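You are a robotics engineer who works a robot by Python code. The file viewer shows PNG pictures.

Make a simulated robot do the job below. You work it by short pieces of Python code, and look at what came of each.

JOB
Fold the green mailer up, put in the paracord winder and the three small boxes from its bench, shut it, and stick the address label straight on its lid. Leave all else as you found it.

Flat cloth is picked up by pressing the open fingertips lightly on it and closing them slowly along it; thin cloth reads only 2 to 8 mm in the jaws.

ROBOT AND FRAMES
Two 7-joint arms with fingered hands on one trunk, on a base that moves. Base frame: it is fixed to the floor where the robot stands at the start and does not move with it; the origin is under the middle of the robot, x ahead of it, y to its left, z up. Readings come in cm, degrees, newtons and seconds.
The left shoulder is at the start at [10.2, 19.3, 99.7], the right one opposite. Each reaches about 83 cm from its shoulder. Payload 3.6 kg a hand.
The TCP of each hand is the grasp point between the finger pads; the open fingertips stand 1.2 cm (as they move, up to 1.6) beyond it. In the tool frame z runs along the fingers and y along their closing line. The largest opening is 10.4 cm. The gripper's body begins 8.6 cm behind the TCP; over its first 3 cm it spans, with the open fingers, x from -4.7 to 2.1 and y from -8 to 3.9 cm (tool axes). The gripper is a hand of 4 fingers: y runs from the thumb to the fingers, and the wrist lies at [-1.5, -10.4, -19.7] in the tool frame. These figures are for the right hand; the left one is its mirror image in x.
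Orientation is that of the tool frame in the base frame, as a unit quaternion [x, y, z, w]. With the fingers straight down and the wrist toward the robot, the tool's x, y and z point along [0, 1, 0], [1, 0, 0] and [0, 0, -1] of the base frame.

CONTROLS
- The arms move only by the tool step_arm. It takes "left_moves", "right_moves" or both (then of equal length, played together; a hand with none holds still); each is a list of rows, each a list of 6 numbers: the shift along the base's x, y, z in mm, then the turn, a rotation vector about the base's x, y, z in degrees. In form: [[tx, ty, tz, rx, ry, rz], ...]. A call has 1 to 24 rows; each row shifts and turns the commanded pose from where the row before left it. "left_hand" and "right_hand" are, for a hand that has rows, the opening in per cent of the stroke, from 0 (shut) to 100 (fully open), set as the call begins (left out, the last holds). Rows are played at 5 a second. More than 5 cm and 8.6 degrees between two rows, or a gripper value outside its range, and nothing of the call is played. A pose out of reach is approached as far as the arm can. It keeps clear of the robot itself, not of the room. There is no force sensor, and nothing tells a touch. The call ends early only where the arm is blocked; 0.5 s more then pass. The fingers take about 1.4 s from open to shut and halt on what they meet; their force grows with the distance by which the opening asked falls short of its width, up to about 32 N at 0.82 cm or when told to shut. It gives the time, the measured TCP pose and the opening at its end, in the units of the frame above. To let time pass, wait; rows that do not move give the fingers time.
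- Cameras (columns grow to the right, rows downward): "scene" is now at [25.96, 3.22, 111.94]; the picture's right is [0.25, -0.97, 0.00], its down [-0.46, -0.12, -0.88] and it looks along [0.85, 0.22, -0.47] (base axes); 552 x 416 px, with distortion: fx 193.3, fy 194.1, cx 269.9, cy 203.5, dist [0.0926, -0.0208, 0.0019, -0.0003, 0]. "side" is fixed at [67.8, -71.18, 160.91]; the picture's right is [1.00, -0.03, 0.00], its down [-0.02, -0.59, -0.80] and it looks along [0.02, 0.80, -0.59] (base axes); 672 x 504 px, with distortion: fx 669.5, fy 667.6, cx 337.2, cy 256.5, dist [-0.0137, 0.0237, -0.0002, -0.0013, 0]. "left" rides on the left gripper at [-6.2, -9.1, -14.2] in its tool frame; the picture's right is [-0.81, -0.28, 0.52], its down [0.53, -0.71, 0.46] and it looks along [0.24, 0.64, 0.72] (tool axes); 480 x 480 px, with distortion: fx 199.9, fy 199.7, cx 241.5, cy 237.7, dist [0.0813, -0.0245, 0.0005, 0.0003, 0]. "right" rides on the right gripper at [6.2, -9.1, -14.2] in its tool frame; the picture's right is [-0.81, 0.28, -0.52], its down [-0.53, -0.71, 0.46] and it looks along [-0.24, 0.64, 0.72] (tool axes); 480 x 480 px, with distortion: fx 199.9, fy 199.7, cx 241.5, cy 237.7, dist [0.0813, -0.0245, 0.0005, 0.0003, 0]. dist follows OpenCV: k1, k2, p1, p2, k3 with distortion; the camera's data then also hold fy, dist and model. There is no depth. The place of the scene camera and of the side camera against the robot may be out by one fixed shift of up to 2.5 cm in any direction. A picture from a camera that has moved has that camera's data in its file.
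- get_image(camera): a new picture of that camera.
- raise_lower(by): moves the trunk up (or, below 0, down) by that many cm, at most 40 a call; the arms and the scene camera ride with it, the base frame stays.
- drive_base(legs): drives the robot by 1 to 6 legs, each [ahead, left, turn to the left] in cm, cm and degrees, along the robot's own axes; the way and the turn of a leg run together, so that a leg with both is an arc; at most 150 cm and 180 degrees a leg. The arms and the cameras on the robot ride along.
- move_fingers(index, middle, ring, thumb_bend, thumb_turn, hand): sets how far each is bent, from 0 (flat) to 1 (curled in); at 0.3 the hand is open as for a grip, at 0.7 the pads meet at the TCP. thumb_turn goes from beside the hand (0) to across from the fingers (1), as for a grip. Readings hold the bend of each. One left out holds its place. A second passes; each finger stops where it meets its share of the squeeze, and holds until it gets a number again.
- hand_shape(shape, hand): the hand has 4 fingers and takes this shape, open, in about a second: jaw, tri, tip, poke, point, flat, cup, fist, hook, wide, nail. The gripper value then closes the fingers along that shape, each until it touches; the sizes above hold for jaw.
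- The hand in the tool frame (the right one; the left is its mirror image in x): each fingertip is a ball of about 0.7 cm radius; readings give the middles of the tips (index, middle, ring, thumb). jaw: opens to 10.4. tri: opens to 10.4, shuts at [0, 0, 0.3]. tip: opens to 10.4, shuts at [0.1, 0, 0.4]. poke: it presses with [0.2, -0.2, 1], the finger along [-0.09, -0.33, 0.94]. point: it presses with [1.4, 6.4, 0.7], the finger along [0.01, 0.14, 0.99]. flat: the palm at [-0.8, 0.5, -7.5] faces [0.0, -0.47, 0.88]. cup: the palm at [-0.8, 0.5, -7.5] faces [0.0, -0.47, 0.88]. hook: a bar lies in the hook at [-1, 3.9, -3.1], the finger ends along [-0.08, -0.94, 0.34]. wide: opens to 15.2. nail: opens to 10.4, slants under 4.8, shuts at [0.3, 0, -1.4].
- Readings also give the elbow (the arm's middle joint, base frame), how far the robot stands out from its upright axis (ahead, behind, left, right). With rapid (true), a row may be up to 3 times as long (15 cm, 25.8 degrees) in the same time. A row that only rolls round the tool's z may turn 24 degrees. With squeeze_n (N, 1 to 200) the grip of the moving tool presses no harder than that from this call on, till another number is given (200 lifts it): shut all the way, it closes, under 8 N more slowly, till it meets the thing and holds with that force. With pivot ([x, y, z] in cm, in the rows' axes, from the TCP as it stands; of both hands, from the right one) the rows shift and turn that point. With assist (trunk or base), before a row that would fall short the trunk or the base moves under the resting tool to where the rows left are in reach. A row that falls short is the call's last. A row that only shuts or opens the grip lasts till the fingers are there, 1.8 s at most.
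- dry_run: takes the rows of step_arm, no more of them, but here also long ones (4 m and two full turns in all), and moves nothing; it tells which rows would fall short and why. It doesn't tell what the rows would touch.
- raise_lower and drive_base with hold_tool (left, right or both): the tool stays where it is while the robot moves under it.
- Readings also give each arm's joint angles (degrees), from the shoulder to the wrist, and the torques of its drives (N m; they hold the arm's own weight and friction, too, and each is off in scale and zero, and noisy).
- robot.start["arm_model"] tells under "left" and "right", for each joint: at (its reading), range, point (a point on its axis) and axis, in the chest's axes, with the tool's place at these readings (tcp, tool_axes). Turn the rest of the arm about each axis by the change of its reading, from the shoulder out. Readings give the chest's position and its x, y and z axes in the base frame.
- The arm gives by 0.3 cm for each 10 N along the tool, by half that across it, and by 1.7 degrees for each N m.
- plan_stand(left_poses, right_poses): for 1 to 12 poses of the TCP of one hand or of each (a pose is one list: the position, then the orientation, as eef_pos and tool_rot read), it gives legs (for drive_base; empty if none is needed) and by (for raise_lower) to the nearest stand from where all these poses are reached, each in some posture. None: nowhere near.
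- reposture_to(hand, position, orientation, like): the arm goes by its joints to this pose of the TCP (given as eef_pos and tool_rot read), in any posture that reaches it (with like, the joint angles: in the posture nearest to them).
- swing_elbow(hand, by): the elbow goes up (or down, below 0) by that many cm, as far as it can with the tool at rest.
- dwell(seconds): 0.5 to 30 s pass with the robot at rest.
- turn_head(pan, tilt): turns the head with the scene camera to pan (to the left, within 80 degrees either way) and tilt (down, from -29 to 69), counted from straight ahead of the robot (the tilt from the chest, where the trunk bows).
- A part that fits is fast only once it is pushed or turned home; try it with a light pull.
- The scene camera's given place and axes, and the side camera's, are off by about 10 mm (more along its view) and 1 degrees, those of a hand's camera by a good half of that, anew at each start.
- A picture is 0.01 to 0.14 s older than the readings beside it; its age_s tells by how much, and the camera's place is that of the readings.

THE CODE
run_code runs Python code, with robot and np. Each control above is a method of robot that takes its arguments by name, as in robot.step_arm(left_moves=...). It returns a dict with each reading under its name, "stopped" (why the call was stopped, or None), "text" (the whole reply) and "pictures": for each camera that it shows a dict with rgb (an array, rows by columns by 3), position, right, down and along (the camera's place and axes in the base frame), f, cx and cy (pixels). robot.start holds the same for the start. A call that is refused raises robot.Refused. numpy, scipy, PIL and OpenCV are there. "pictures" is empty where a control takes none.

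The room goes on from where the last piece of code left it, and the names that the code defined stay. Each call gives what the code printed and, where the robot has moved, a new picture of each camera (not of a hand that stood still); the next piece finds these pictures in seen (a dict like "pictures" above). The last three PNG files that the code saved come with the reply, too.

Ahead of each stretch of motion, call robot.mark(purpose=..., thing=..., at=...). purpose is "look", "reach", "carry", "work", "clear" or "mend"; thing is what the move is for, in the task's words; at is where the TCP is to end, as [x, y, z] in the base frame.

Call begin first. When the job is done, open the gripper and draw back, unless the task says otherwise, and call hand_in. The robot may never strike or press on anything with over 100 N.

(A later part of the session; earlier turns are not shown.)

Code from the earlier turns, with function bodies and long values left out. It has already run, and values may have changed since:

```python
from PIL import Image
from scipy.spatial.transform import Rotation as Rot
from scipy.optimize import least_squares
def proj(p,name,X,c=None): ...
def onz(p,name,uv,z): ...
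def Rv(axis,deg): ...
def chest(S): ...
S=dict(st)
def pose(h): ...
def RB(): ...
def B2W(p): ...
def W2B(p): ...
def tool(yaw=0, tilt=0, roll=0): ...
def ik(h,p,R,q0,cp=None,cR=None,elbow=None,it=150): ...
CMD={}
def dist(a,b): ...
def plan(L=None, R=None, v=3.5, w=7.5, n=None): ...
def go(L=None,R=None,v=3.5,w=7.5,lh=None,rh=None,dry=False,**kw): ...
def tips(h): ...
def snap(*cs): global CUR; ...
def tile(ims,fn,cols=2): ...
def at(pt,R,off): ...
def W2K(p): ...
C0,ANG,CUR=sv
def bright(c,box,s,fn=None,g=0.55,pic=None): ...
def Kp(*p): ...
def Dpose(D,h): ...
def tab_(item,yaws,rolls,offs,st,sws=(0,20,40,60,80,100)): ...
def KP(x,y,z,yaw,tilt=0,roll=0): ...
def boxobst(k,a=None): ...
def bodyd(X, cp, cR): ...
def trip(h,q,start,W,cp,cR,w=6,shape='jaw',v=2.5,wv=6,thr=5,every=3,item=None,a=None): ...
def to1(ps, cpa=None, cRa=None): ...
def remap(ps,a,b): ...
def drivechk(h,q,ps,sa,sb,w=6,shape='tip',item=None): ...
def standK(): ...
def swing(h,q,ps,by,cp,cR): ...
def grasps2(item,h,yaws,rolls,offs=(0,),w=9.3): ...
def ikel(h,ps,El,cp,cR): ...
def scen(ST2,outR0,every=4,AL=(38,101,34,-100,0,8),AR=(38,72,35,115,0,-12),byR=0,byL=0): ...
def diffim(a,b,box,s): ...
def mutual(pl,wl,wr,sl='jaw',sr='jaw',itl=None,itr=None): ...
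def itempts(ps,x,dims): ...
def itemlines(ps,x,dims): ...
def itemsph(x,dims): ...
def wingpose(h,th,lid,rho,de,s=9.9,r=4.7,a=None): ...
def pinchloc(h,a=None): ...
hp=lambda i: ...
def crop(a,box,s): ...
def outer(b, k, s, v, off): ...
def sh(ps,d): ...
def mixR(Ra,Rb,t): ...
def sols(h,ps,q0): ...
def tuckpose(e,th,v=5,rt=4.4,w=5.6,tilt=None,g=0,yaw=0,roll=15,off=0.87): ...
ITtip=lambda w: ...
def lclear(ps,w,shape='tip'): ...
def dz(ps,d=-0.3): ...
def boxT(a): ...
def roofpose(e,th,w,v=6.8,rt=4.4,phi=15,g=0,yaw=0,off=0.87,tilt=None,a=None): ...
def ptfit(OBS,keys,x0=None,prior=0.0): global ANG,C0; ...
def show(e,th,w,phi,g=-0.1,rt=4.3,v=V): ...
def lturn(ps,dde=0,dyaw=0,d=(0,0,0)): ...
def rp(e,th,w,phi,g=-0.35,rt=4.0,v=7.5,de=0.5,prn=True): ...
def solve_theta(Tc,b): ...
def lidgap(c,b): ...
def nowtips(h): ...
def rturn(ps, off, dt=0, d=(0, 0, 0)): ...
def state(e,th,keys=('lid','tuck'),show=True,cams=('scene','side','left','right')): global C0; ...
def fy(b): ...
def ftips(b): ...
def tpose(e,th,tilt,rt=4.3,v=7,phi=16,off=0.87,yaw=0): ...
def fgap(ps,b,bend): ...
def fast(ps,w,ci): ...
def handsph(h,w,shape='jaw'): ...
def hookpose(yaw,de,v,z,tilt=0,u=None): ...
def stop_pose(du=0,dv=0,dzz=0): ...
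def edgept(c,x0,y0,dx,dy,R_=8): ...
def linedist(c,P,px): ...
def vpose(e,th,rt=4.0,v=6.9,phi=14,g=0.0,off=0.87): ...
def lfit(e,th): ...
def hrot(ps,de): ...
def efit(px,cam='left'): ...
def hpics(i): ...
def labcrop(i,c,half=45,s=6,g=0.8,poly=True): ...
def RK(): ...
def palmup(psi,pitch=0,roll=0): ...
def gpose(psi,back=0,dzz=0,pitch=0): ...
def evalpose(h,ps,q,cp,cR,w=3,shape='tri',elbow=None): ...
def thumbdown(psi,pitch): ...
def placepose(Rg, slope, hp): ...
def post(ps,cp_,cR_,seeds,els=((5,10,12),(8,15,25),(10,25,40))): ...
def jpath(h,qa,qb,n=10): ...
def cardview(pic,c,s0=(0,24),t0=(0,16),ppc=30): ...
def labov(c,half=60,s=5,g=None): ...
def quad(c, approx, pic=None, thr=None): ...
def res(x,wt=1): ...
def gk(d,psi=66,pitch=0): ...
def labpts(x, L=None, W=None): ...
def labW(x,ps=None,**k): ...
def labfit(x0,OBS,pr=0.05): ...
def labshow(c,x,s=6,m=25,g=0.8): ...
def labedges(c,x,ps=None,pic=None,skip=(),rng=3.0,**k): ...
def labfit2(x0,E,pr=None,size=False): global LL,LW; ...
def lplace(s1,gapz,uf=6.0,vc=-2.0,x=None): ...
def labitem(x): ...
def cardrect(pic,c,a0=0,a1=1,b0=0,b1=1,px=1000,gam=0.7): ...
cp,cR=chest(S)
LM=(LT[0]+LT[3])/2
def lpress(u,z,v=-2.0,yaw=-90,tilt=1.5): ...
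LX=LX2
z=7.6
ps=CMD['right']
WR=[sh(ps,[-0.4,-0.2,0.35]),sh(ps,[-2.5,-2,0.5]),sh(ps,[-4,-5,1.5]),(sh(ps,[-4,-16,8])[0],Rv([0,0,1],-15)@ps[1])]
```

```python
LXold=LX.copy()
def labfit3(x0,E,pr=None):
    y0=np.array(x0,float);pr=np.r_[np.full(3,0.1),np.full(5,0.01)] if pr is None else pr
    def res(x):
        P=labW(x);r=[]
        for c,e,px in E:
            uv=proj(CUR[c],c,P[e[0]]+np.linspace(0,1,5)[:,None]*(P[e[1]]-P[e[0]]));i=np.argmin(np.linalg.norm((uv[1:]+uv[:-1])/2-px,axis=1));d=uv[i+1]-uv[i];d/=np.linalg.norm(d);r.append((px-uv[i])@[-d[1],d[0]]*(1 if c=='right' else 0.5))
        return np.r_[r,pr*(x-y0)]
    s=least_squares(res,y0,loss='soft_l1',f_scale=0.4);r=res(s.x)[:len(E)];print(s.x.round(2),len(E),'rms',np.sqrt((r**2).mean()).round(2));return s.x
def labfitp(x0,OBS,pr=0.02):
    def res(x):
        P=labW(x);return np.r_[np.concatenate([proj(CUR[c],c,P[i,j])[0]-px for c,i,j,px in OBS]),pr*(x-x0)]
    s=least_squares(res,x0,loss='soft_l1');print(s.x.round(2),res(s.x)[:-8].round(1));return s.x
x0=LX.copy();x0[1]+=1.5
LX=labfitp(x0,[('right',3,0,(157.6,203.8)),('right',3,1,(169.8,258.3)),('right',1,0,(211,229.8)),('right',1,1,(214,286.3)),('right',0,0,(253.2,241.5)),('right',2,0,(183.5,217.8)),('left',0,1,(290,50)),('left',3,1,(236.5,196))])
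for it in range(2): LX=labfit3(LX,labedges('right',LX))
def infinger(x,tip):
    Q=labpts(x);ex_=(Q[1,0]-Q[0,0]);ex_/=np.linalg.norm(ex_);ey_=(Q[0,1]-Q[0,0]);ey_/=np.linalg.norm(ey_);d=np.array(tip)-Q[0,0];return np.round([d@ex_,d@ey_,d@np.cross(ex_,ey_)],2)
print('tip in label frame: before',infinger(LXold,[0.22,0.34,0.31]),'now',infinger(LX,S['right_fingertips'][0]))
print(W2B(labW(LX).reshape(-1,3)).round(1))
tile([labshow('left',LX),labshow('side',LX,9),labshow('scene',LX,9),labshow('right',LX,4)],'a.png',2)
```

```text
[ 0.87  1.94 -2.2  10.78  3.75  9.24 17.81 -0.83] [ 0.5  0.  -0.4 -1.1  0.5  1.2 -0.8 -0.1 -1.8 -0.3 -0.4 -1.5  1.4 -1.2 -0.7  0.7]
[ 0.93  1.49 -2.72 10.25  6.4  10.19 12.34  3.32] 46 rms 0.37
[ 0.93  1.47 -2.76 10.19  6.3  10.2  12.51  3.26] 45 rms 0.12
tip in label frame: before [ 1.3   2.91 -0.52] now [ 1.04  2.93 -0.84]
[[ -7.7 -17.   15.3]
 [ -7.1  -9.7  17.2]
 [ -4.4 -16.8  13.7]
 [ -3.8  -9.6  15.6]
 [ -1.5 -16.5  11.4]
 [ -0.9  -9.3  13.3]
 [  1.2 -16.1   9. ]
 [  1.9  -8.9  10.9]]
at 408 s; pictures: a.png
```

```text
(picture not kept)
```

```python
def hplace(s1,h1,u1=-1.3,vc=-2.05,x=None):
    # first strip at slope s1, its hinge h1 above the lid at u1
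    x=LX if x is None else x
    Rl=palmup(66).T@RK()@Rot.from_rotvec(np.radians(x[3:6])).as_matrix();R=RB()@Rv([0,1,0],s1)@Rl.T
    return (B2W([u1,vc,7.58+h1])-R@labpts(x)[1].mean(0),R)
q0=np.array(S['right_joint angles']);cp,cR=chest(S)
for s1 in (25,35,45,55,65,75,85):
    ps=hplace(s1,0);n,c,r_=handsph('right',2.46,'tip');cb=W2B(ps[0]+c@ps[1].T);ov=(np.abs(cb[:,0])<8.5)&(np.abs(cb[:,1])<12.3);d=np.where(ov,cb[:,2]-r_-7.55,9)
    best=None
    for el in ([-12,-11,30],[-18,-8,45],[-22,0,55],[-10,-15,38]):
        q,e,El,Wr=ik('right',ps[0],ps[1],q0,cp,cR,elbow=Kp(*el))
        if e<0.3 and (best is None or q[6]>best[0][6]): best=(q,e,W2K(El).round())
    q,e,El,Wr=ik('right',ps[0],ps[1],q0,cp,cR)
    print(s1,'clear %.1f %s'%(d.min(),n[d.argmin()]),'tip',W2B(ps[0]+ps[1]@S['right_fingertips'][0]).round(1),'| q',q.round(),round(e,2),W2K(El).round(),'| best',None if best is None else (best[0].round(),best[2]))
```

```text
25 clear -0.9 idx tip [-4.1 -2.9  7.9] | q [  87.   48.  -86.  128.   50.  -56. -136.] 0.0 [-9. -8. 29.] | best (array([ 137.,   29., -144.,  128.,   23.,  -25.,  -80.]), array([-3.,  0., 47.]))
35 clear -0.2 idx tip [-4.  -2.9  8.4] | q [  92.   48.  -87.  123.   68.  -54. -143.] 0.0 [-8. -8. 30.] | best (array([ 140.,   29., -145.,  123.,   56.,  -12., -105.]), array([-3.,  0., 49.]))
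45 clear 0.4 idx tip [-3.8 -2.9  8.9] | q [  94.   47.  -85.  116.   85.  -55. -151.] 0.0 [-7. -7. 31.] | best (array([ 106.,   47., -100.,  116.,   90.,  -47., -150.]), array([-6., -7., 35.]))
55 clear 0.9 idxtip tip [-3.5 -2.9  9.3] | q [  93.   45.  -81.  108.   99.  -61. -157.] 0.0 [-7. -6. 30.] | best (array([  90.,   45.,  -77.,  108.,   97.,  -64., -157.]), array([-7., -6., 29.]))
65 clear 1.3 idxtip tip [-3.2 -2.9  9.6] | q [  91.   42.  -77.   99.  109.  -68. -161.] 0.0 [-6. -5. 30.] | best (array([  90.,   42.,  -76.,   99.,  108.,  -69., -161.]), array([-6., -5., 29.]))
75 clear 1.6 idxtip tip [-2.8 -2.9  9.9] | q [  90.   38.  -74.   89.  117.  -76. -164.] 0.0 [-6. -3. 29.] | best (array([  91.,   38.,  -76.,   89.,  118.,  -75., -165.]), array([-5., -3., 29.]))
85 clear 1.8 idxtip tip [-2.4 -2.9 10.1] | q [  88.   33.  -71.   78.  123.  -85. -165.] 0.0 [-5. -1. 27.] | best (array([  92.,   34.,  -77.,   78.,  127.,  -82., -167.]), array([-4., -1., 29.]))
at 408 s; pictures: none, as the robot has not moved
```

```python
def rsph(ps,wi=2.46,wt=2.46):
    n,c,r=handsph('right',wi,'tip');n2,c2,r2=handsph('right',wt,'tip');th=np.array([x.startswith('th') for x in n]);c=np.where(th[:,None],c2,c);return n,ps[0]+c@ps[1].T,r
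def lsph(ps,w): 
    n,c,r=handsph('left',w,'tip');return n,ps[0]+c@ps[1].T,r
def mm(a,b):
    D_=np.linalg.norm(a[1][:,None]-b[1][None],axis=2)-a[2][:,None]-b[2][None];i,j=np.unravel_index(D_.argmin(),D_.shape);return round(float(D_.min()),1),a[0][i],b[0][j]
def seg1(ps,x=None):
    P=labW(LX if x is None else x,ps);X=np.array([(P[0,0]*(1-s)+P[0,1]*s)*(1-t)+(P[1,0]*(1-s)+P[1,1]*s)*t for s in np.linspace(0,1,9) for t in np.linspace(0,1,5)]);return ['seg1']*len(X),X,np.zeros(len(X))
ql0=np.array(S['left_joint angles'])
for s1 in (50,60):
  ps=hplace(s1,0.05,-1.25);print('s1',s1,'thumb',W2B(ps[0]+ps[1]@S['right_fingertips'][3]).round(1))
  for wt in (2.46,0):
    res=[]
    for w in (0,2,3.6):
      m=np.array([0,0,0.37])
      for yaw in (-110,-90,-70,-50,-30,-10):
        for roll in (0,15,30):
          for tilt in ((0,15,30) if w==0 else (1.5,)):
            for vc in (-2,-1,0):
              if abs(vc+2.05)+(0.75+w/2)*abs(np.sin(np.radians(yaw)))>3.4 or (0.75+w/2)*abs(np.cos(np.radians(yaw)))>1.3: continue
              pl=at([0.6,vc,8.4],tool(yaw,tilt,-roll),m);a=lsph(pl,w);res.append((min(mm(a,rsph(ps,2.46,wt))[0],mm(a,seg1(ps))[0]+0.6),w,yaw,tilt,-roll,vc,mm(a,rsph(ps,2.46,wt)),mm(a,seg1(ps))[0]))
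              pl=at([0.6,vc,8.4],tool(yaw,tilt,roll),m);a=lsph(pl,w);res.append((min(mm(a,rsph(ps,2.46,wt))[0],mm(a,seg1(ps))[0]+0.6),w,yaw,tilt,roll,vc,mm(a,rsph(ps,2.46,wt)),mm(a,seg1(ps))[0]))
    res=sorted(set(res),reverse=True)
    for w in (0,2,3.6):
        for vc in (-2,-1,0): 
            z=[x for x in res if x[1]==w and x[5]==vc][:1]
            if z: print('  wt',wt,z[0])
```

```text
s1 50 thumb [-1.  -2.2 11.8]
  wt 2.46 (1.8, 0, -90, 0, -30, -2, (1.8, 'idx', 'thumb'), 1.3)
  wt 2.46 (1.7000000000000002, 0, -70, 0, -30, -1, (2.0, 'idx', 'thtip'), 1.1)
  wt 2.46 (1.7000000000000002, 0, -70, 0, -30, 0, (2.0, 'idx', 'thtip'), 1.1)
  wt 2.46 (1.9, 2, -90, 1.5, -30, -2, (2.0, 'idx', 'thumb'), 1.3)
  wt 2.46 (1.7, 2, -90, 1.5, -30, -1, (1.7, 'idx', 'thumb'), 1.3)
  wt 2.46 (1.0, 2, -50, 1.5, 0, 0, (1.3, 'idx', 'thumb'), 0.4)
  wt 2.46 (1.9, 3.6, -90, 1.5, -30, -2, (2.2, 'idx', 'thumb'), 1.3)
  wt 0 (1.9, 0, -90, 0, -30, -2, (2.0, 'idxtip', 'thtip'), 1.3)
  wt 0 (1.9, 0, -90, 0, -30, -1, (1.9, 'idx', 'thtip'), 1.3)
  wt 0 (1.9, 0, -90, 0, -30, 0, (1.9, 'idx', 'thtip'), 1.3)
  wt 0 (1.9, 2, -90, 1.5, -30, -2, (2.2, 'idx', 'thumb'), 1.3)
  wt 0 (1.9, 2, -90, 1.5, -30, -1, (2.0, 'idx', 'thumb'), 1.3)
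  wt 0 (1.0, 2, -50, 1.5, 0, 0, (2.1, 'idx', 'thumb'), 0.4)
  wt 0 (1.9, 3.6, -90, 1.5, -30, -2, (2.4, 'idx', 'thumb'), 1.3)
s1 60 thumb [-0.3 -2.2 11.7]
  wt 2.46 (1.5, 0, -70, 0, -30, -2, (1.5, 'thumb', 'thtip'), 1.1)
  wt 2.46 (1.5, 0, -50, 0, -30, -1, (1.7, 'idx', 'thtip'), 0.9)
  wt 2.46 (1.5, 0, -50, 0, -30, 0, (1.9, 'idx', 'thtip'), 0.9)
  wt 2.46 (1.4, 2, -70, 1.5, -30, -2, (1.7, 'idx', 'thumb'), 0.8)
  wt 2.46 (1.4, 2, -70, 1.5, -30, -1, (1.5, 'idx', 'thumb'), 0.8)
  wt 2.46 (1.0, 2, -50, 1.5, -15, 0, (1.6, 'idx', 'thumb'), 0.4)
  wt 2.46 (1.2, 3.6, -70, 1.5, -30, -2, (1.9, 'idx', 'thumb'), 0.6)
  wt 0 (1.6, 0, -70, 15, -30, -2, (1.7, 'idx', 'thumb'), 1.0)
  wt 0 (1.7000000000000002, 0, -70, 0, -30, -1, (1.8, 'idxtip', 'thtip'), 1.1)
  wt 0 (1.7000000000000002, 0, -70, 0, -30, 0, (2.0, 'idx', 'thtip'), 1.1)
  wt 0 (1.5, 2, -90, 1.5, -30, -2, (1.5, 'idx', 'thumb'), 1.3)
  wt 0 (1.4, 2, -70, 1.5, -30, -1, (2.0, 'idx', 'thumb'), 0.8)
  wt 0 (1.0, 2, -50, 1.5, 0, 0, (1.2, 'idx', 'thumb'), 0.4)
  wt 0 (1.6, 3.6, -90, 1.5, -30, -2, (1.6, 'idx', 'thumb'), 1.3)
at 408 s; pictures: none, as the robot has not moved
```

```python
def lpress(u,z,v=-2.1,roll=-20,yaw=-90,tilt=1.5): return at([u,v,z],tool(yaw,tilt,roll),LM)
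PS=[hplace(22,5.6,0.0),hplace(32,3.6,-0.45),hplace(43,1.7,-1.05),hplace(52,0.1,-1.25)]
for ps in PS:
    n,c,r_=rsph(ps);cb=W2B(c);ov=(np.abs(cb[:,0])<8.5)&(np.abs(cb[:,1])<12.3);d=np.where(ov,cb[:,2]-r_-7.55,9);print(round(d.min(),1),n[d.argmin()],W2B(labW(LX,ps).mean(1)).round(1).tolist())
for roll in (-15,-20,-25):
    pl=lpress(0.5,8.4,roll=roll);print(roll,mm(lsph(pl,3.6),rsph(PS[-1])),mm(lsph(pl,3.6),seg1(PS[-1])),evalpose('left',pl,ql0,cp,cR,3.6,'tip'))
    pl=lpress(4.6,8.4,roll=roll);print('   far',mm(lsph(pl,3.6),rsph(PS[-1])),evalpose('left',pl,ql0,cp,cR,3.6,'tip'))
WR=[(sh(CMD['right'],[1.5,3,1.5])[0],mixR(CMD['right'][1],PS[0][1],0.4)),PS[0]]
q=trip('right',q0,CMD['right'],WR+PS[1:],cp,cR,w=2.46,shape='tip',every=2,thr=4)
WL=[lpress(5.5,13,-1,roll=-10),lpress(6.5,14.5,-1)]
pl=plan(WL,WR,2,5);print(mutual(pl,3.6,2.46,'tip','tip',itr=labitem(LX)))
print([round(float((W2B(labW(LX,p)[3])[:,2]).min()),1) for p in pl['right']])
```

```text
4.4 idx [[-3.4, -2.0, 14.6], [-0.0, -2.0, 13.2], [3.0, -2.0, 11.1], [6.0, -2.0, 8.8]]
3.2 idx [[-3.6, -2.1, 13.1], [-0.4, -2.1, 11.2], [2.2, -2.0, 8.6], [4.7, -2.1, 5.9]]
2.0 idx [[-3.8, -2.1, 11.8], [-1.0, -2.1, 9.3], [1.0, -2.1, 6.2], [3.0, -2.1, 3.1]]
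0.9 idxtip [[-3.5, -2.1, 10.6], [-1.3, -2.1, 7.7], [0.3, -2.0, 4.3], [1.7, -2.1, 0.9]]
-15 (0.8, 'idx', 'thumb') (1.2, 'idxtip', 'seg1') (array([ 88.96,  16.28, -64.6 ,  66.35,  99.37, -84.83, -54.51]), np.float64(0.00017473737077274937), array([-7., 59., 27.]), {'card': 14.4, 'strut': 20.5, 'box': 0.4, 'table': 7.7, 'wall': 31.8, 'trunk': 20.3})
   far (4.6, 'idx', 'thumb') (array([ 93.3 ,   7.4 , -63.51,  46.6 ,  98.83, -87.99, -64.07]), np.float64(0.0012059777614507874), array([-5., 54., 29.]), {'card': 13.8, 'strut': 20.6, 'box': 0.3, 'table': 7.7, 'wall': 27.8, 'trunk': 18.9})
-20 (1.2, 'idx', 'thumb') (1.2, 'idxtip', 'seg1') (array([ 90.01,  12.96, -64.43,  58.83, 101.18, -88.91, -55.52]), np.float64(0.00045514291078384387), array([-6., 57., 27.]), {'card': 13.9, 'strut': 20.4, 'box': 0.4, 'table': 7.7, 'wall': 30.3, 'trunk': 19.8})
   far (5.0, 'idx', 'thumb') (array([ 95.55,   1.73, -62.81,  33.59,  99.35, -92.8 , -67.76]), np.float64(0.002820429423518628), array([-4., 51., 30.]), {'card': 13.8, 'strut': 21.0, 'box': 0.3, 'table': 7.7, 'wall': 26.2, 'trunk': 17.9})
-25 (1.6, 'idx', 'thumb') (1.2, 'idxtip', 'seg1') (array([ 91.14,   9.11, -64.05,  50.13, 102.38, -93.23, -57.01]), np.float64(0.000904517791391645), array([-6., 55., 28.]), {'card': 13.6, 'strut': 20.4, 'box': 0.4, 'table': 7.7, 'wall': 28.7, 'trunk': 19.2})
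   far (5.3, 'idx', 'thumb') (array([ 99.96,  -7.77, -60.95,  11.37,  97.61, -97.72, -76.34]), np.float64(0.3856774865870809), array([-4., 46., 32.]), {'card': 13.9, 'strut': 21.9, 'box': 0.3, 'table': 7.7, 'wall': 24.7, 'trunk': 16.4})
0 [ 2. 23. 17.] [  88   79  -82  143   65  -37 -147] e0.2 el [-20. -18.  36.] 
2 [ 4. 27. 17.] [  92   67  -81  141   61  -49 -140]  el [-15. -15.  34.] 
4 [ 5. 31. 16.] [  93   55  -83  135   57  -57 -137]  el [-10. -11.  32.] 
6 [ 6. 33. 14.] [  94   49  -83  129   62  -59 -139]  el [-8. -8. 31.] 
8 [ 6. 33. 13.] [  94   48  -82  122   76  -58 -145]  el [-8. -8. 31.] box/idx:2.9
10 [ 6. 33. 11.] [  93   47  -81  115   89  -59 -152]  el [-7. -7. 31.] box/idxtip:1.7
11 [ 6. 33. 11.] [  92   46  -80  111   94  -61 -155]  el [-7. -7. 30.] box/idxtip:1.1
worst {'box': (1.1, 'idxtip', 11)}
(1.1, 3, 'idxtip', 'item')
[9.6, 10.3, 10.9, 10.5, 10.1, 9.7, 9.2, 8.8]
at 408 s; pictures: none, as the robot has not moved
```

```python
WL=[lpress(5.2,14,-1.7,roll=-6),lpress(5.2,14.5,-1.7,roll=-10)]
pl=plan(WL,WR,2,5);print(mutual(pl,3.6,2.46,'tip','tip',itr=labitem(LX)))
robot.mark(purpose='mend',thing='address label',at=[float(x) for x in PS[-1][0].round(1)])
go(L=WL,R=WR,v=1.8,w=5)
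snap()
print(W2B(pose('right')[0]),W2B(CMD['right'][0]),S['right_fingertips'],S['right_joint angles'])
for it in range(2): LX=labfit3(LX,labedges('right',LX))
print(W2B(labW(LX).reshape(-1,3)).round(2))
labshow('left',LX,m=60).save('a.png');labshow('side',LX,9).save('b.png');labshow('right',LX,m=60).save('c.png')
```

```text
(1.3, 3, 'idxtip', 'item')
[-2.5  -2.82 15.25] [-2.44 -2.77 15.23] [[-0.04, 1.83, 0.38], [-0.93, -0.42, -4.71], [-2.5, -0.68, -5.62], [0.01, -1.91, 0.26]] [93.5, 49.6, -82.7, 131.7, 55.9, -60.1, -136.8]
[ 0.91  1.69 -2.7  10.52  6.15  9.11 14.55  3.26] 24 rms 0.11
[ 0.98  1.54 -2.85 10.15  6.71  8.87 14.7   3.15] 44 rms 0.16
[[-3.51 -5.97 14.54]
 [-3.38  1.54 14.48]
 [-0.09 -6.04 13.14]
 [ 0.04  1.47 13.08]
 [ 2.86 -6.11 10.91]
 [ 2.99  1.4  10.85]
 [ 5.68 -6.18  8.53]
 [ 5.81  1.33  8.47]]
at 410 s; pictures: scene, right, left, side, a.png, b.png, c.png
```

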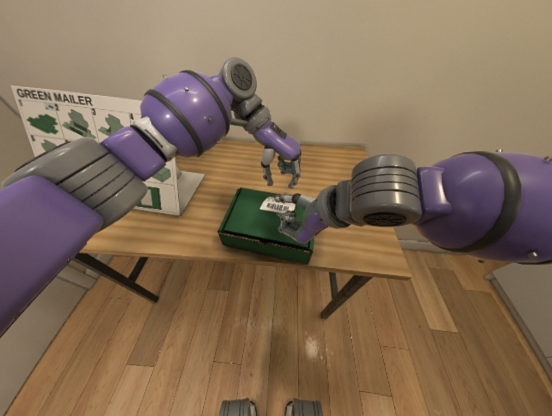

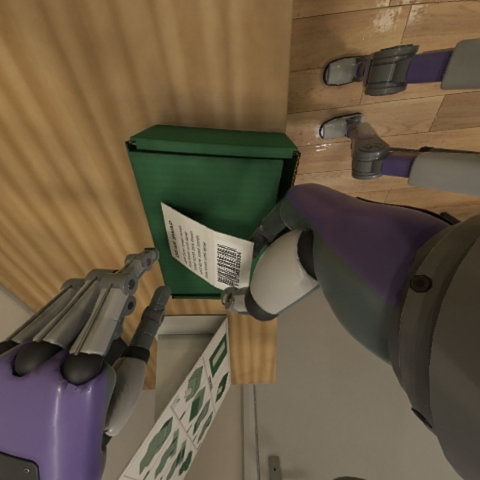

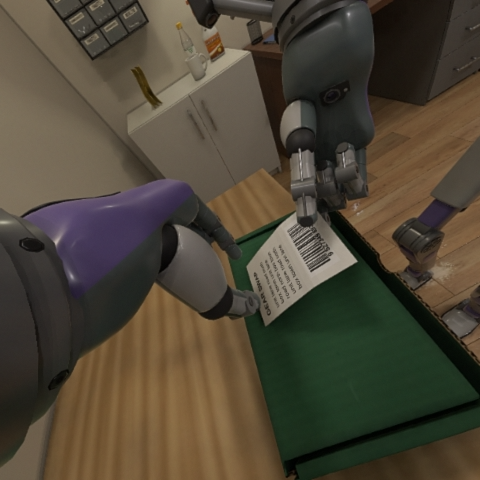

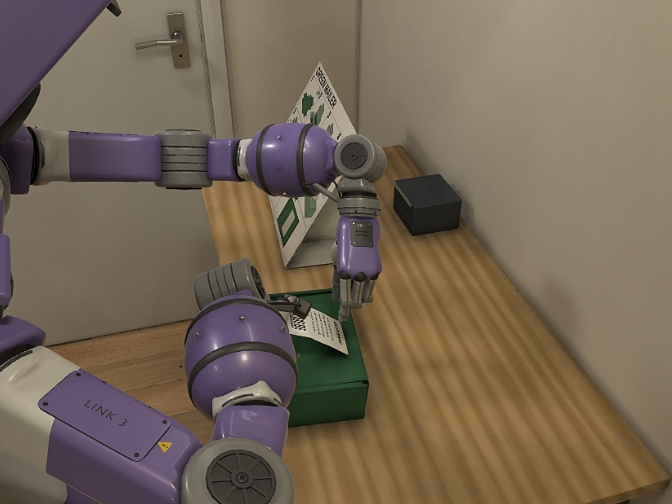

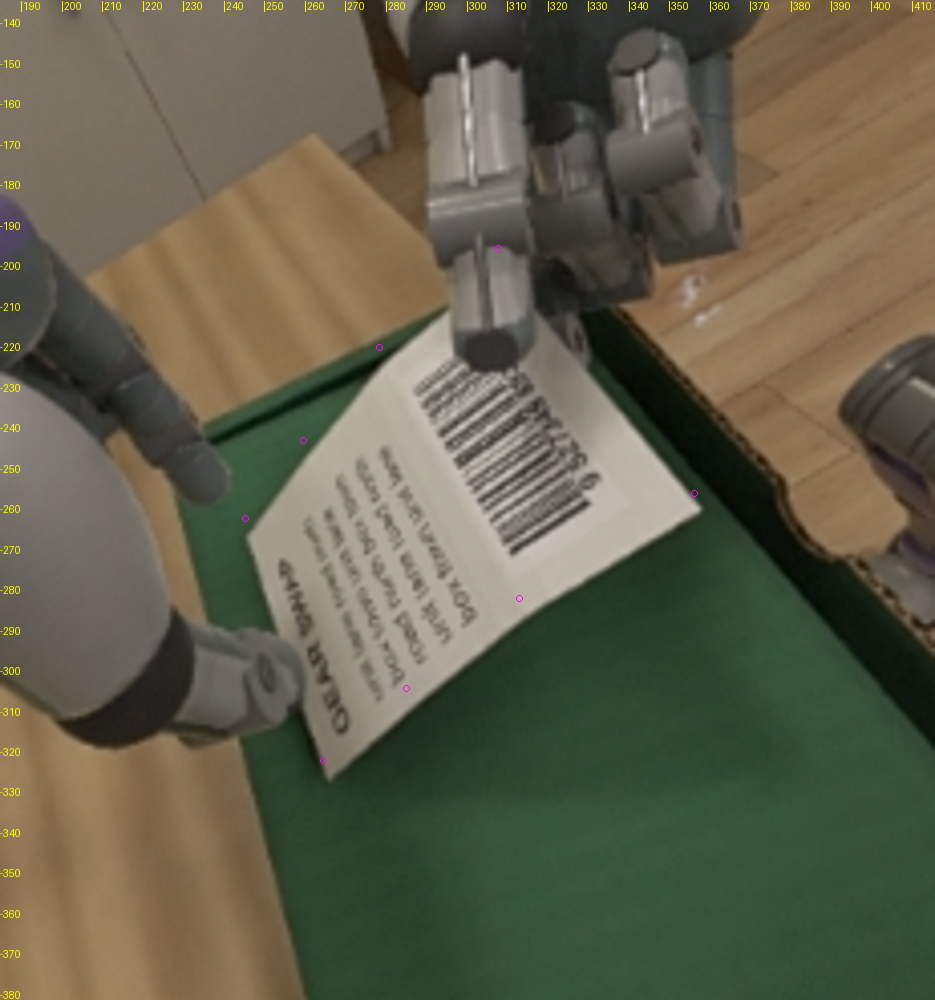

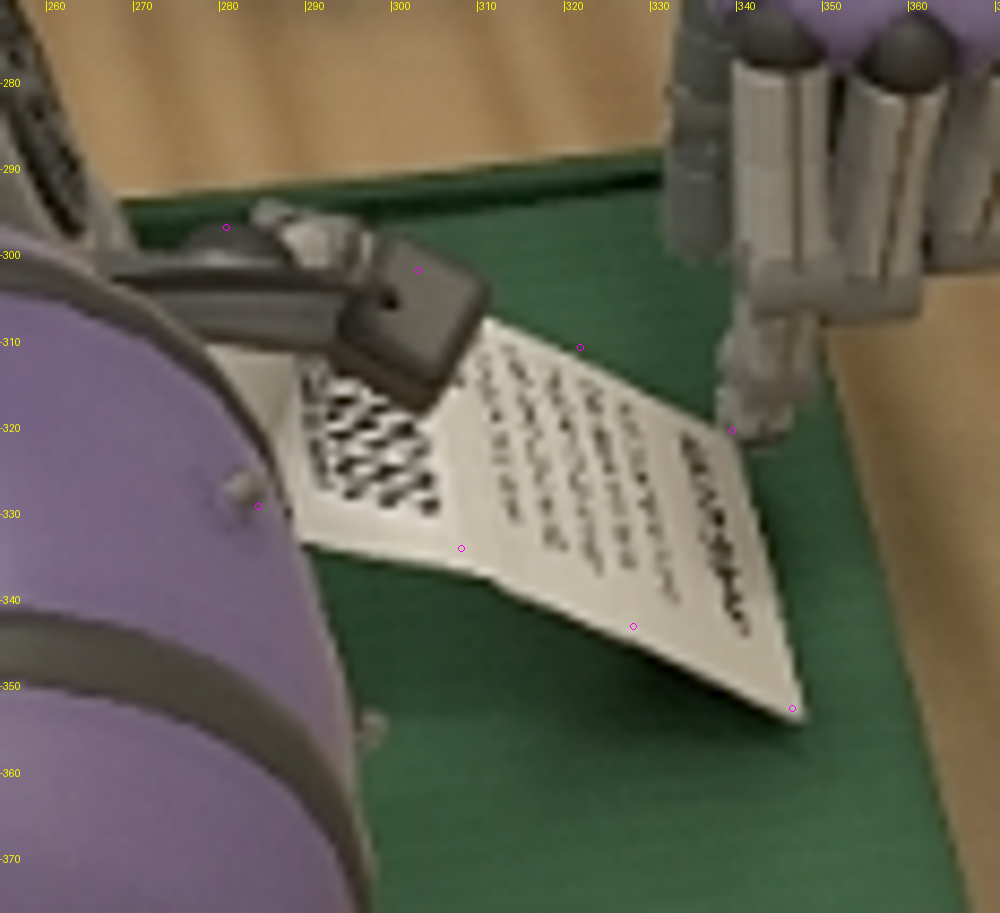

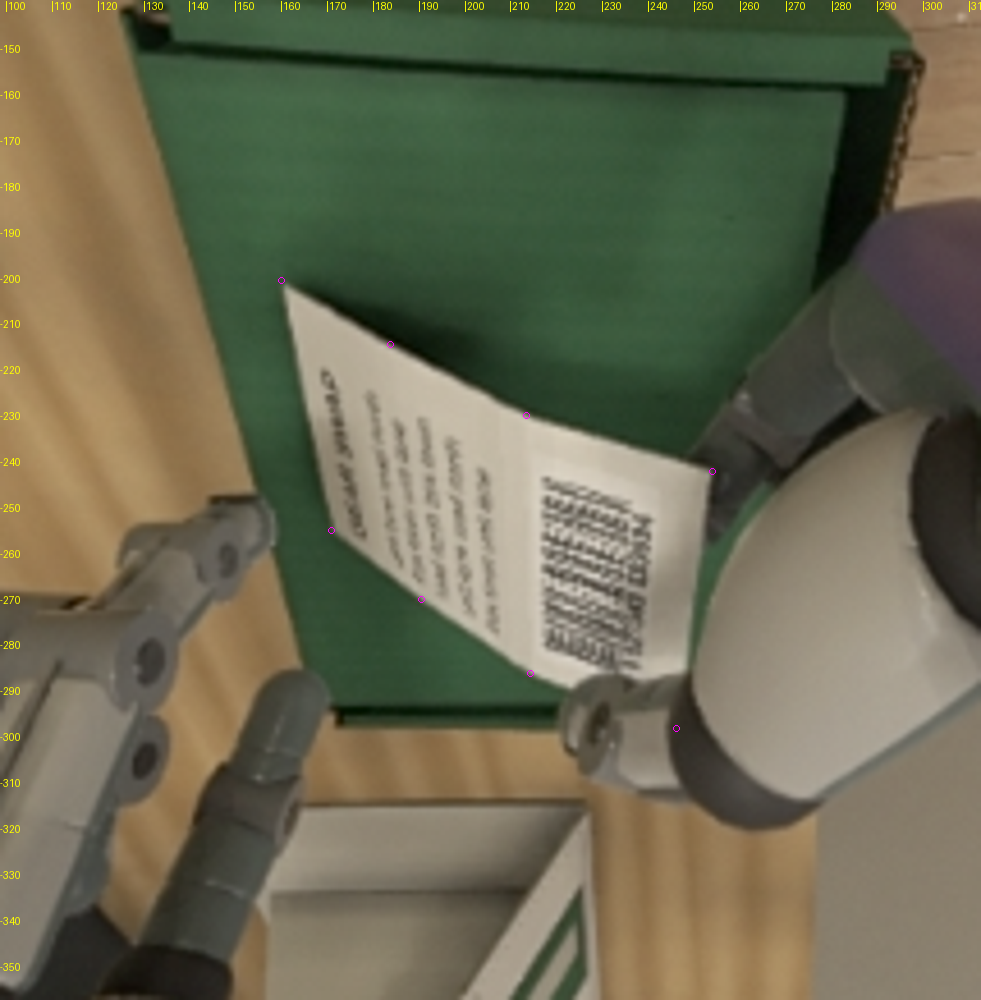

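```python
LX=labfitp(LX,[('right',3,0,(160,201.3)),('right',3,1,(171,255)),('right',1,0,(213,230)),('right',1,1,(214,286)),('right',0,0,(253.7,242)),('left',0,1,(357.8,260)),('left',3,1,(265.5,327.3)),('left',3,0,(245.2,266.8))])
for it in range(2): LX=labfit3(LX,labedges('right',LX)+labedges('left',LX,skip=[((0,0),(1,0))]))
print(W2B(labW(LX).reshape(-1,3)).round(2),infinger(LX,S['right_fingertips'][0]))
print('R',W2B(onz(CUR['right'],'right',np.array([[128,151.5],[152,237],[163.5,283],[283,159.3],[276,200],[172,293],[218,292.5]]),79.95+7.6)).round(2).tolist())
print('L',W2B(onz(CUR['left'],'left',np.array([[260.5,380],[243,318],[228,258],[415,319],[333,226]]),79.95+7.6)).round(2).tolist())
labshow('left',LX,m=60).save('a.png')
```

```text
[ 0.96  1.8  -2.55 10.59  7.07  9.42 15.11  0.16] [ 0.2  0.9  0.1  0.9  0.1  0.   0.3 -0.3 -1.2 -0.4 -0.2  0.5 -0.1 -0.9  0.6 -0.8]
[ 0.85  1.86 -2.54 11.12  5.68  8.77 16.44  0.46] 84 rms 0.38
[ 0.85  1.85 -2.54 11.13  5.86  8.78 16.36  0.24] 83 rms 0.26
[[-3.55 -5.7  14.17]
 [-3.38  1.81 14.22]
 [-0.11 -5.77 12.82]
 [ 0.06  1.74 12.87]
 [ 2.81 -5.82 10.56]
 [ 2.99  1.69 10.61]
 [ 5.73 -5.87  8.28]
 [ 5.9   1.64  8.33]] [ 0.85  2.89 -0.49]
R [[7.86, -10.45, 7.6], [7.9, -0.76, 7.6], [8.02, 7.67, 7.6], [-6.3, -10.58, 7.6], [-6.33, -6.38, 7.6], [7.15, 9.97, 7.6], [0.17, 9.72, 7.6]]
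L [[8.03, 5.42, 7.6], [8.13, -0.27, 7.6], [7.97, -8.76, 7.6], [-5.97, 5.24, 7.6], [-5.88, -6.17, 7.6]]
at 410 s; pictures: a.png
```

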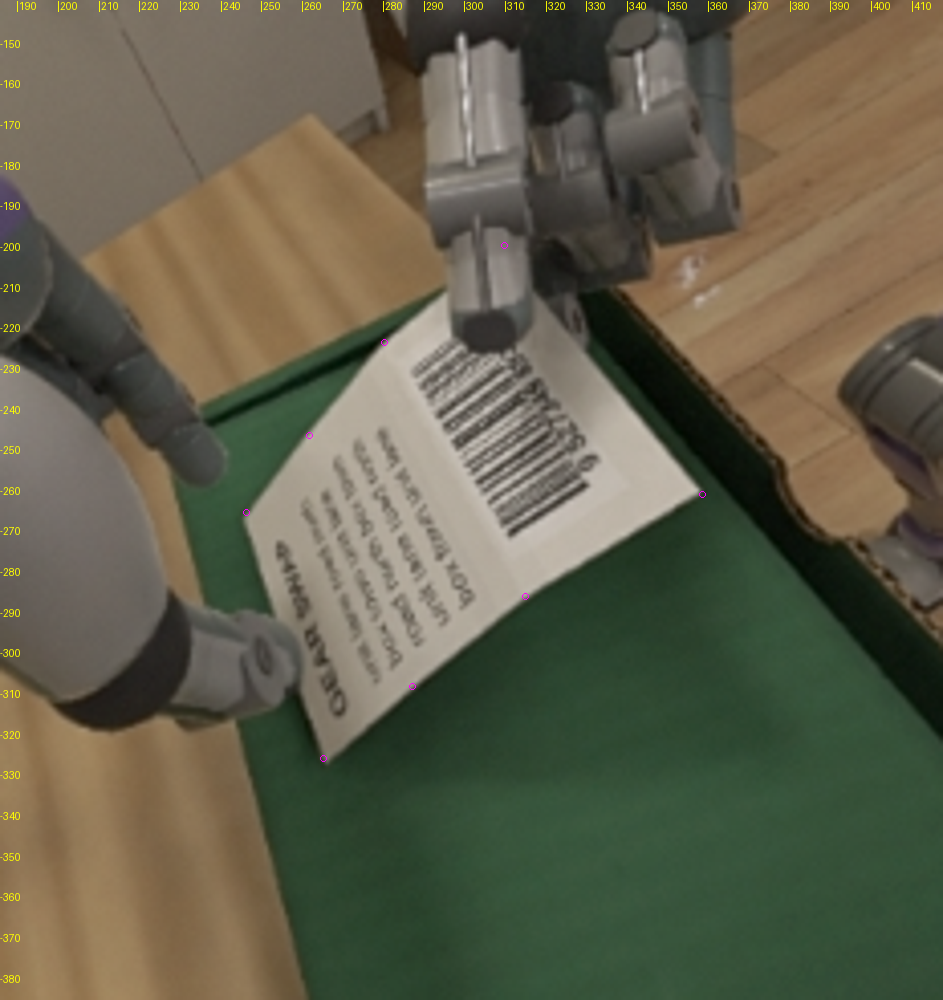

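```python
PS=[hplace(24,4.6,0.25),hplace(33,3.2,-0.45),hplace(43,1.6,-1.0),hplace(52,0.15,-1.2)]
WL=[lpress(5.2,14,-1.8,roll=-11),lpress(5.0,13,-1.8,roll=-12),lpress(4.8,11.8,-1.9,roll=-13),lpress(4.5,10.2,-1.9,roll=-14)]
pl=plan(WL,PS,0.8,3.5);print(mutual(pl,3.6,2.46,'tip','tip'),len(pl['left']))
n,c,r_=rsph(PS[-1]);cb=W2B(c);ov=(np.abs(cb[:,0])<8.5)&(np.abs(cb[:,1])<12.3);d=np.where(ov,cb[:,2]-r_-7.6,9);print(round(d.min(),1),n[d.argmin()])
go(L=WL,R=PS,v=0.8,w=3.5)
snap()
print(W2B(pose('right')[0]),W2B(CMD['right'][0]),S['right_fingertips'],S['right_joint angles'],tips('right').round(2))
LX[6]=-52;LX[7]=0
labshow('left',LX,m=60).save('a.png');labshow('side',LX,9).save('b.png');labshow('right',LX,m=60).save('c.png')
```

```text
(3.9, 9, 'idx', 'thumb') 10
1.2 idxtip
[-2.37 -2.96 11.17] [-2.09 -2.89 11.06] [[0.0, 1.89, 0.41], [-0.93, -0.42, -4.71], [-2.5, -0.68, -5.62], [0.01, -1.91, 0.26]] [92.1, 45.9, -79.3, 109.6, 97.4, -61.8, -158.7] [[-3.62 -3.    9.7 ]
 [-3.82 -6.31 14.33]
 [-4.88 -6.19 15.82]
 [-0.94 -2.37 12.31]]
at 413 s; pictures: scene, right, left, side, a.png, b.png, c.png
```

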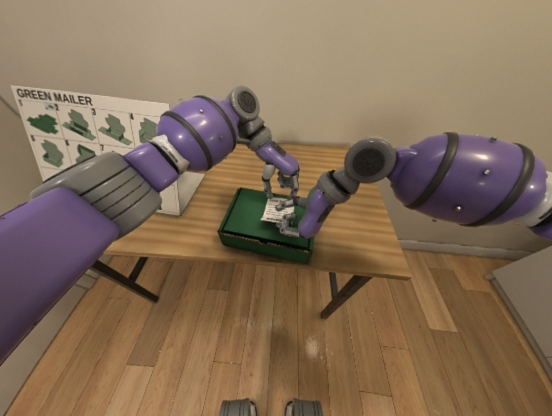

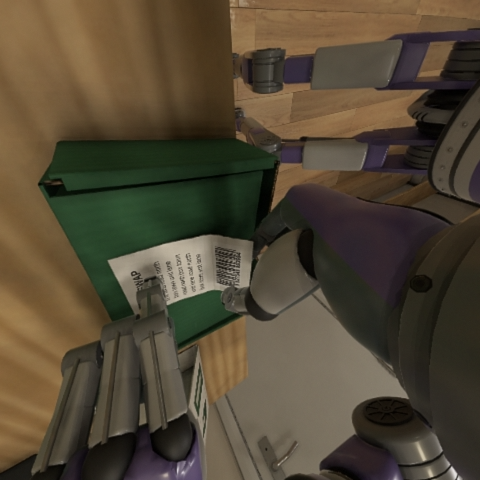

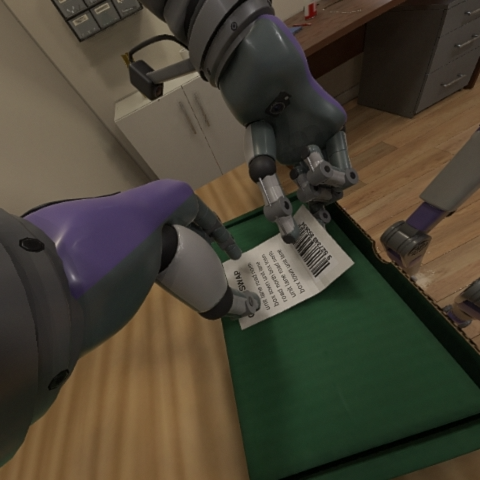

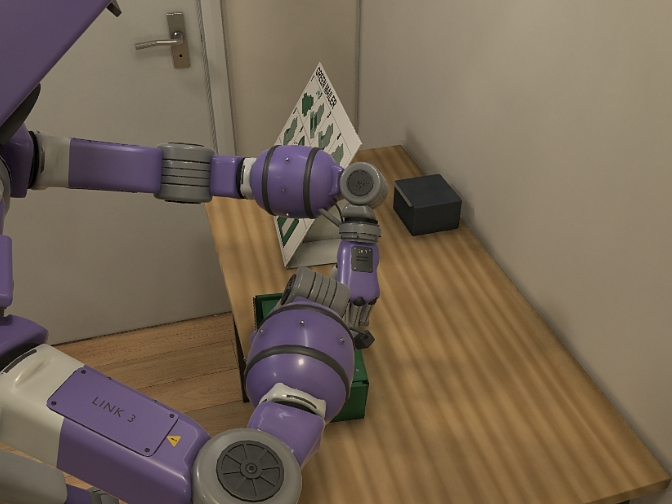

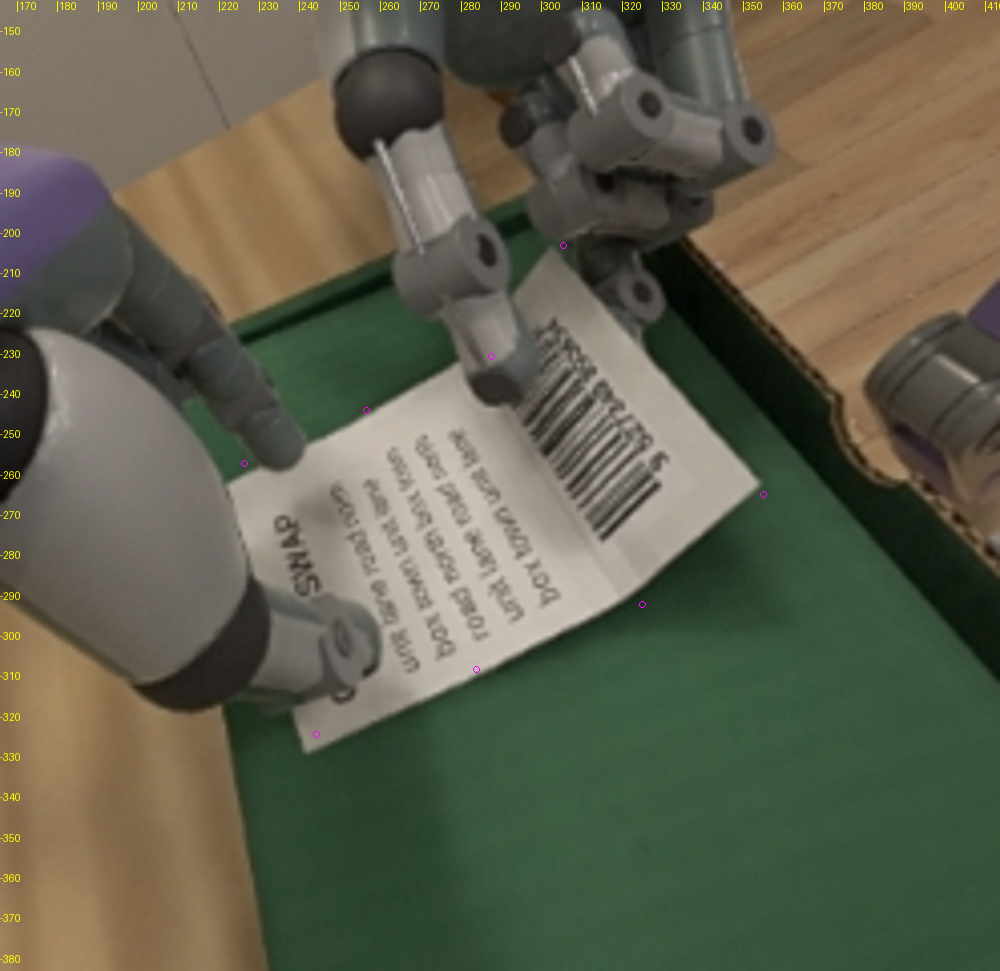

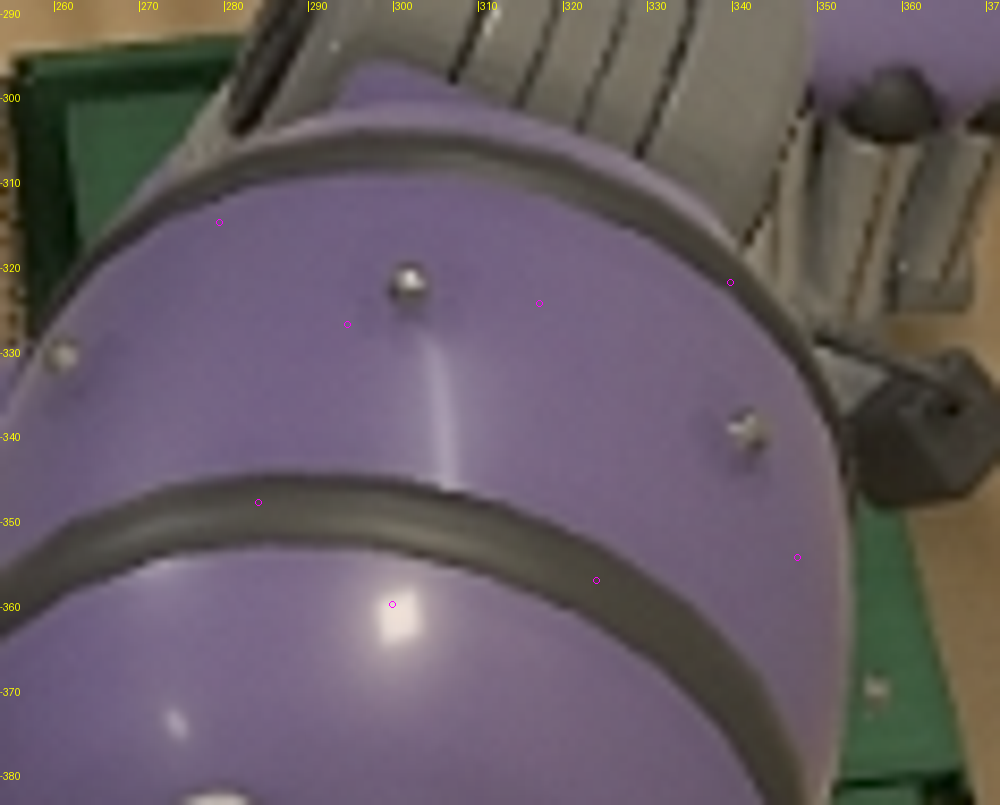

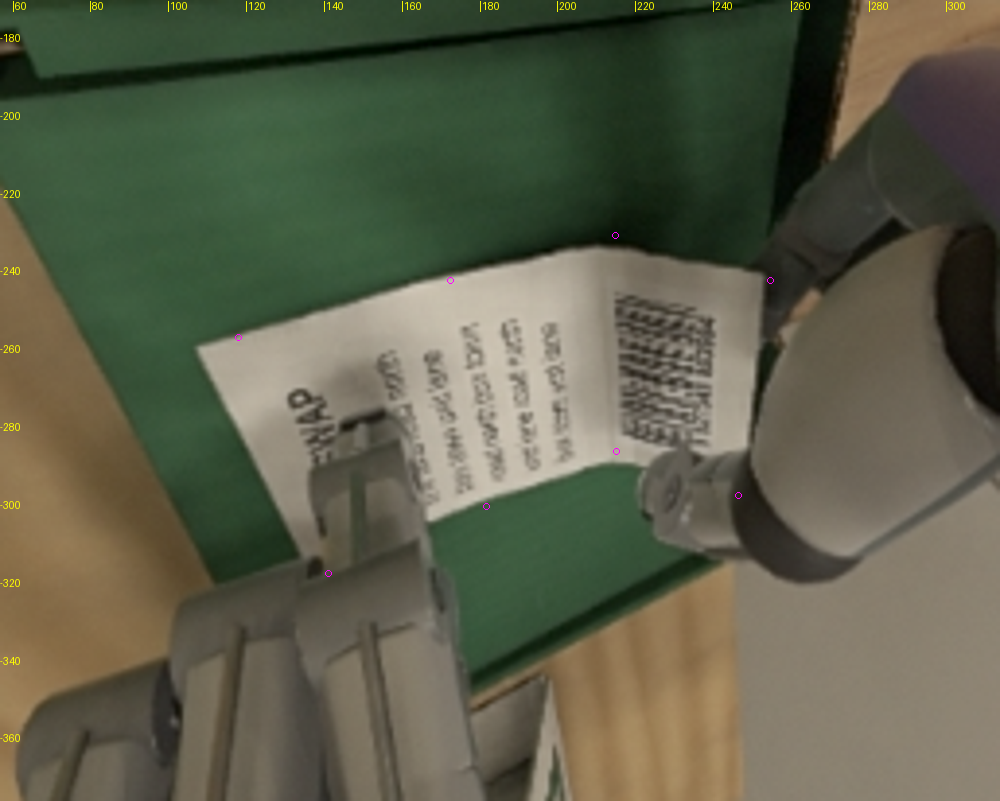

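```python
z=7.62
print('R lab',W2B(onz(CUR['right'],'right',np.array([[107.3,259.3],[160,243.8],[200,234.3],[133.5,313],[167.5,304],[205,290.3]]),79.95+z)).round(2).tolist())
print('R lid',W2B(onz(CUR['right'],'right',np.array([[58,219.5],[112,319.5],[66,194.3],[240,173.3],[261,180],[255,228],[180,343],[235,313.5]]),79.95+z)).round(2).tolist())
print('L lab',W2B(onz(CUR['left'],'left',np.array([[240.8,329.2],[280,311.3],[315,293.8],[222.5,262.5],[245,251.5],[278,233.3]]),79.95+z)).round(2).tolist())
print('L lid',W2B(onz(CUR['left'],'left',np.array([[232.5,382],[221,319],[414,311],[332,217.5],[226,227.3],[265,212]]),79.95+z)).round(2).tolist())
print(dist(pose('right'),CMD['right']),S['right_joint torques'])
r=robot.dry_run(right_moves=[[0,0,0,0,0,0]]);print(r['text'][:600])
```

```text
R lab [[6.54, -5.74, 7.62], [3.09, -5.89, 7.62], [-0.18, -5.79, 7.62], [6.32, 0.9, 7.62], [3.5, 1.6, 7.62], [-0.42, 1.89, 7.62]]
R lid [[7.83, -9.31, 7.62], [7.86, 0.62, 7.62], [7.02, -10.67, 7.62], [-3.79, -10.68, 7.62], [-6.02, -9.84, 7.62], [-6.14, -4.73, 7.62], [3.04, 9.79, 7.62], [-4.75, 9.58, 7.62]]
L lab [[6.35, 1.83, 7.62], [2.6, 1.68, 7.62], [-0.75, 1.39, 7.62], [6.54, -5.58, 7.62], [3.72, -5.74, 7.62], [-0.48, -6.26, 7.62]]
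L lid [[7.96, 5.1, 7.62], [7.94, 0.33, 7.62], [-6.13, 4.89, 7.62], [-6.21, -5.35, 7.62], [4.98, -10.52, 7.62], [-0.33, -10.18, 7.62]]
(np.float64(0.31002556652812774), np.float64(0.20729748442399992)) [11.83, 1.94, 6.93, 2.19, 0.32, 0.52, 0.07]
every row is in reach
right fingertips at the last pose, as now bent (base frame): [[61.5, 3.9, 89.6], [61.8, 0.6, 94.2], [60.7, 0.6, 95.8], [64.1, 5.0, 92.2]]
at 413 s; pictures: scene, side
```

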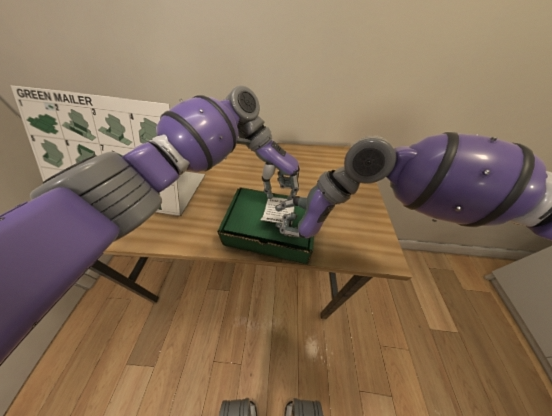

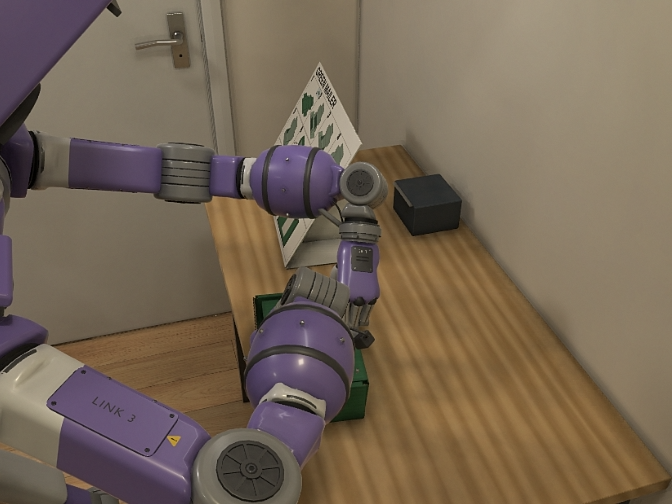

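```python
r1=sh(CMD['right'],[0.1,0,-0.15])
pA=lpress(4.6,7.95,-1.9,roll=-14);pB=lpress(0.85,7.85,-1.8,roll=-18)
print(mm(lsph(pB,3.6),rsph(pose('right'))),mm(lsph(dz(pB,1.7),3.6),rsph(pose('right'))))
robot.mark(purpose='work',thing='address label',at=[float(x) for x in pB[0].round(1)])
go(L=[dz(pA,0.8),pA,dz(pA,-0.02),dz(pA,-0.04),dz(pA,-0.02),pA],R=[r1]*6,v=[0.8,0.4,1,1,1,1],w=3)
print('A',tips('left')[[0,3]].round(2),W2B(pose('left')[0]).round(2),W2B(CMD['left'][0]).round(2))
go(L=[dz(pA,1.3),dz(lpress(2.7,7.95,-1.85,roll=-16),1.7),dz(pB,1.3),dz(pB,0.6),pB,dz(pB,-0.02),pB],v=[0.7,1.2,1.2,0.7,0.3,1,1],w=3)
snap()
print('B',tips('left')[[0,3]].round(2),W2B(pose('left')[0]).round(2),W2B(CMD['left'][0]).round(2))
print(W2B(pose('right')[0]),W2B(CMD['right'][0]),S['right_fingertips'],tips('right').round(2))
bright('left',(160,150,400,390),4.2,'a.png',0.7);bright('right',(60,170,310,360),4,'b.png',0.7)
```

```text
(1.3, 'idx', 'thumb') (1.1, 'idx', 'thumb')
A [[ 4.72 -4.29  8.52]
 [ 4.74  0.76  8.5 ]] [ 4.9  -1.81  8.82] [ 4.7  -1.95  8.31]
B [[ 0.99 -4.55  8.29]
 [ 0.93  0.69  8.33]] [ 1.11 -1.87  8.65] [ 0.98 -1.85  8.2 ]
[-2.15 -2.93 11.09] [-1.99 -2.89 10.91] [[0.04, 1.86, 0.41], [-0.93, -0.42, -4.71], [-2.5, -0.68, -5.62], [0.01, -1.91, 0.26]] [[-3.35 -2.98  9.61]
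 [-3.59 -6.27 14.25]
 [-4.66 -6.16 15.74]
 [-0.71 -2.34 12.23]]
at 418 s; pictures: scene, left, side, a.png, b.png
```

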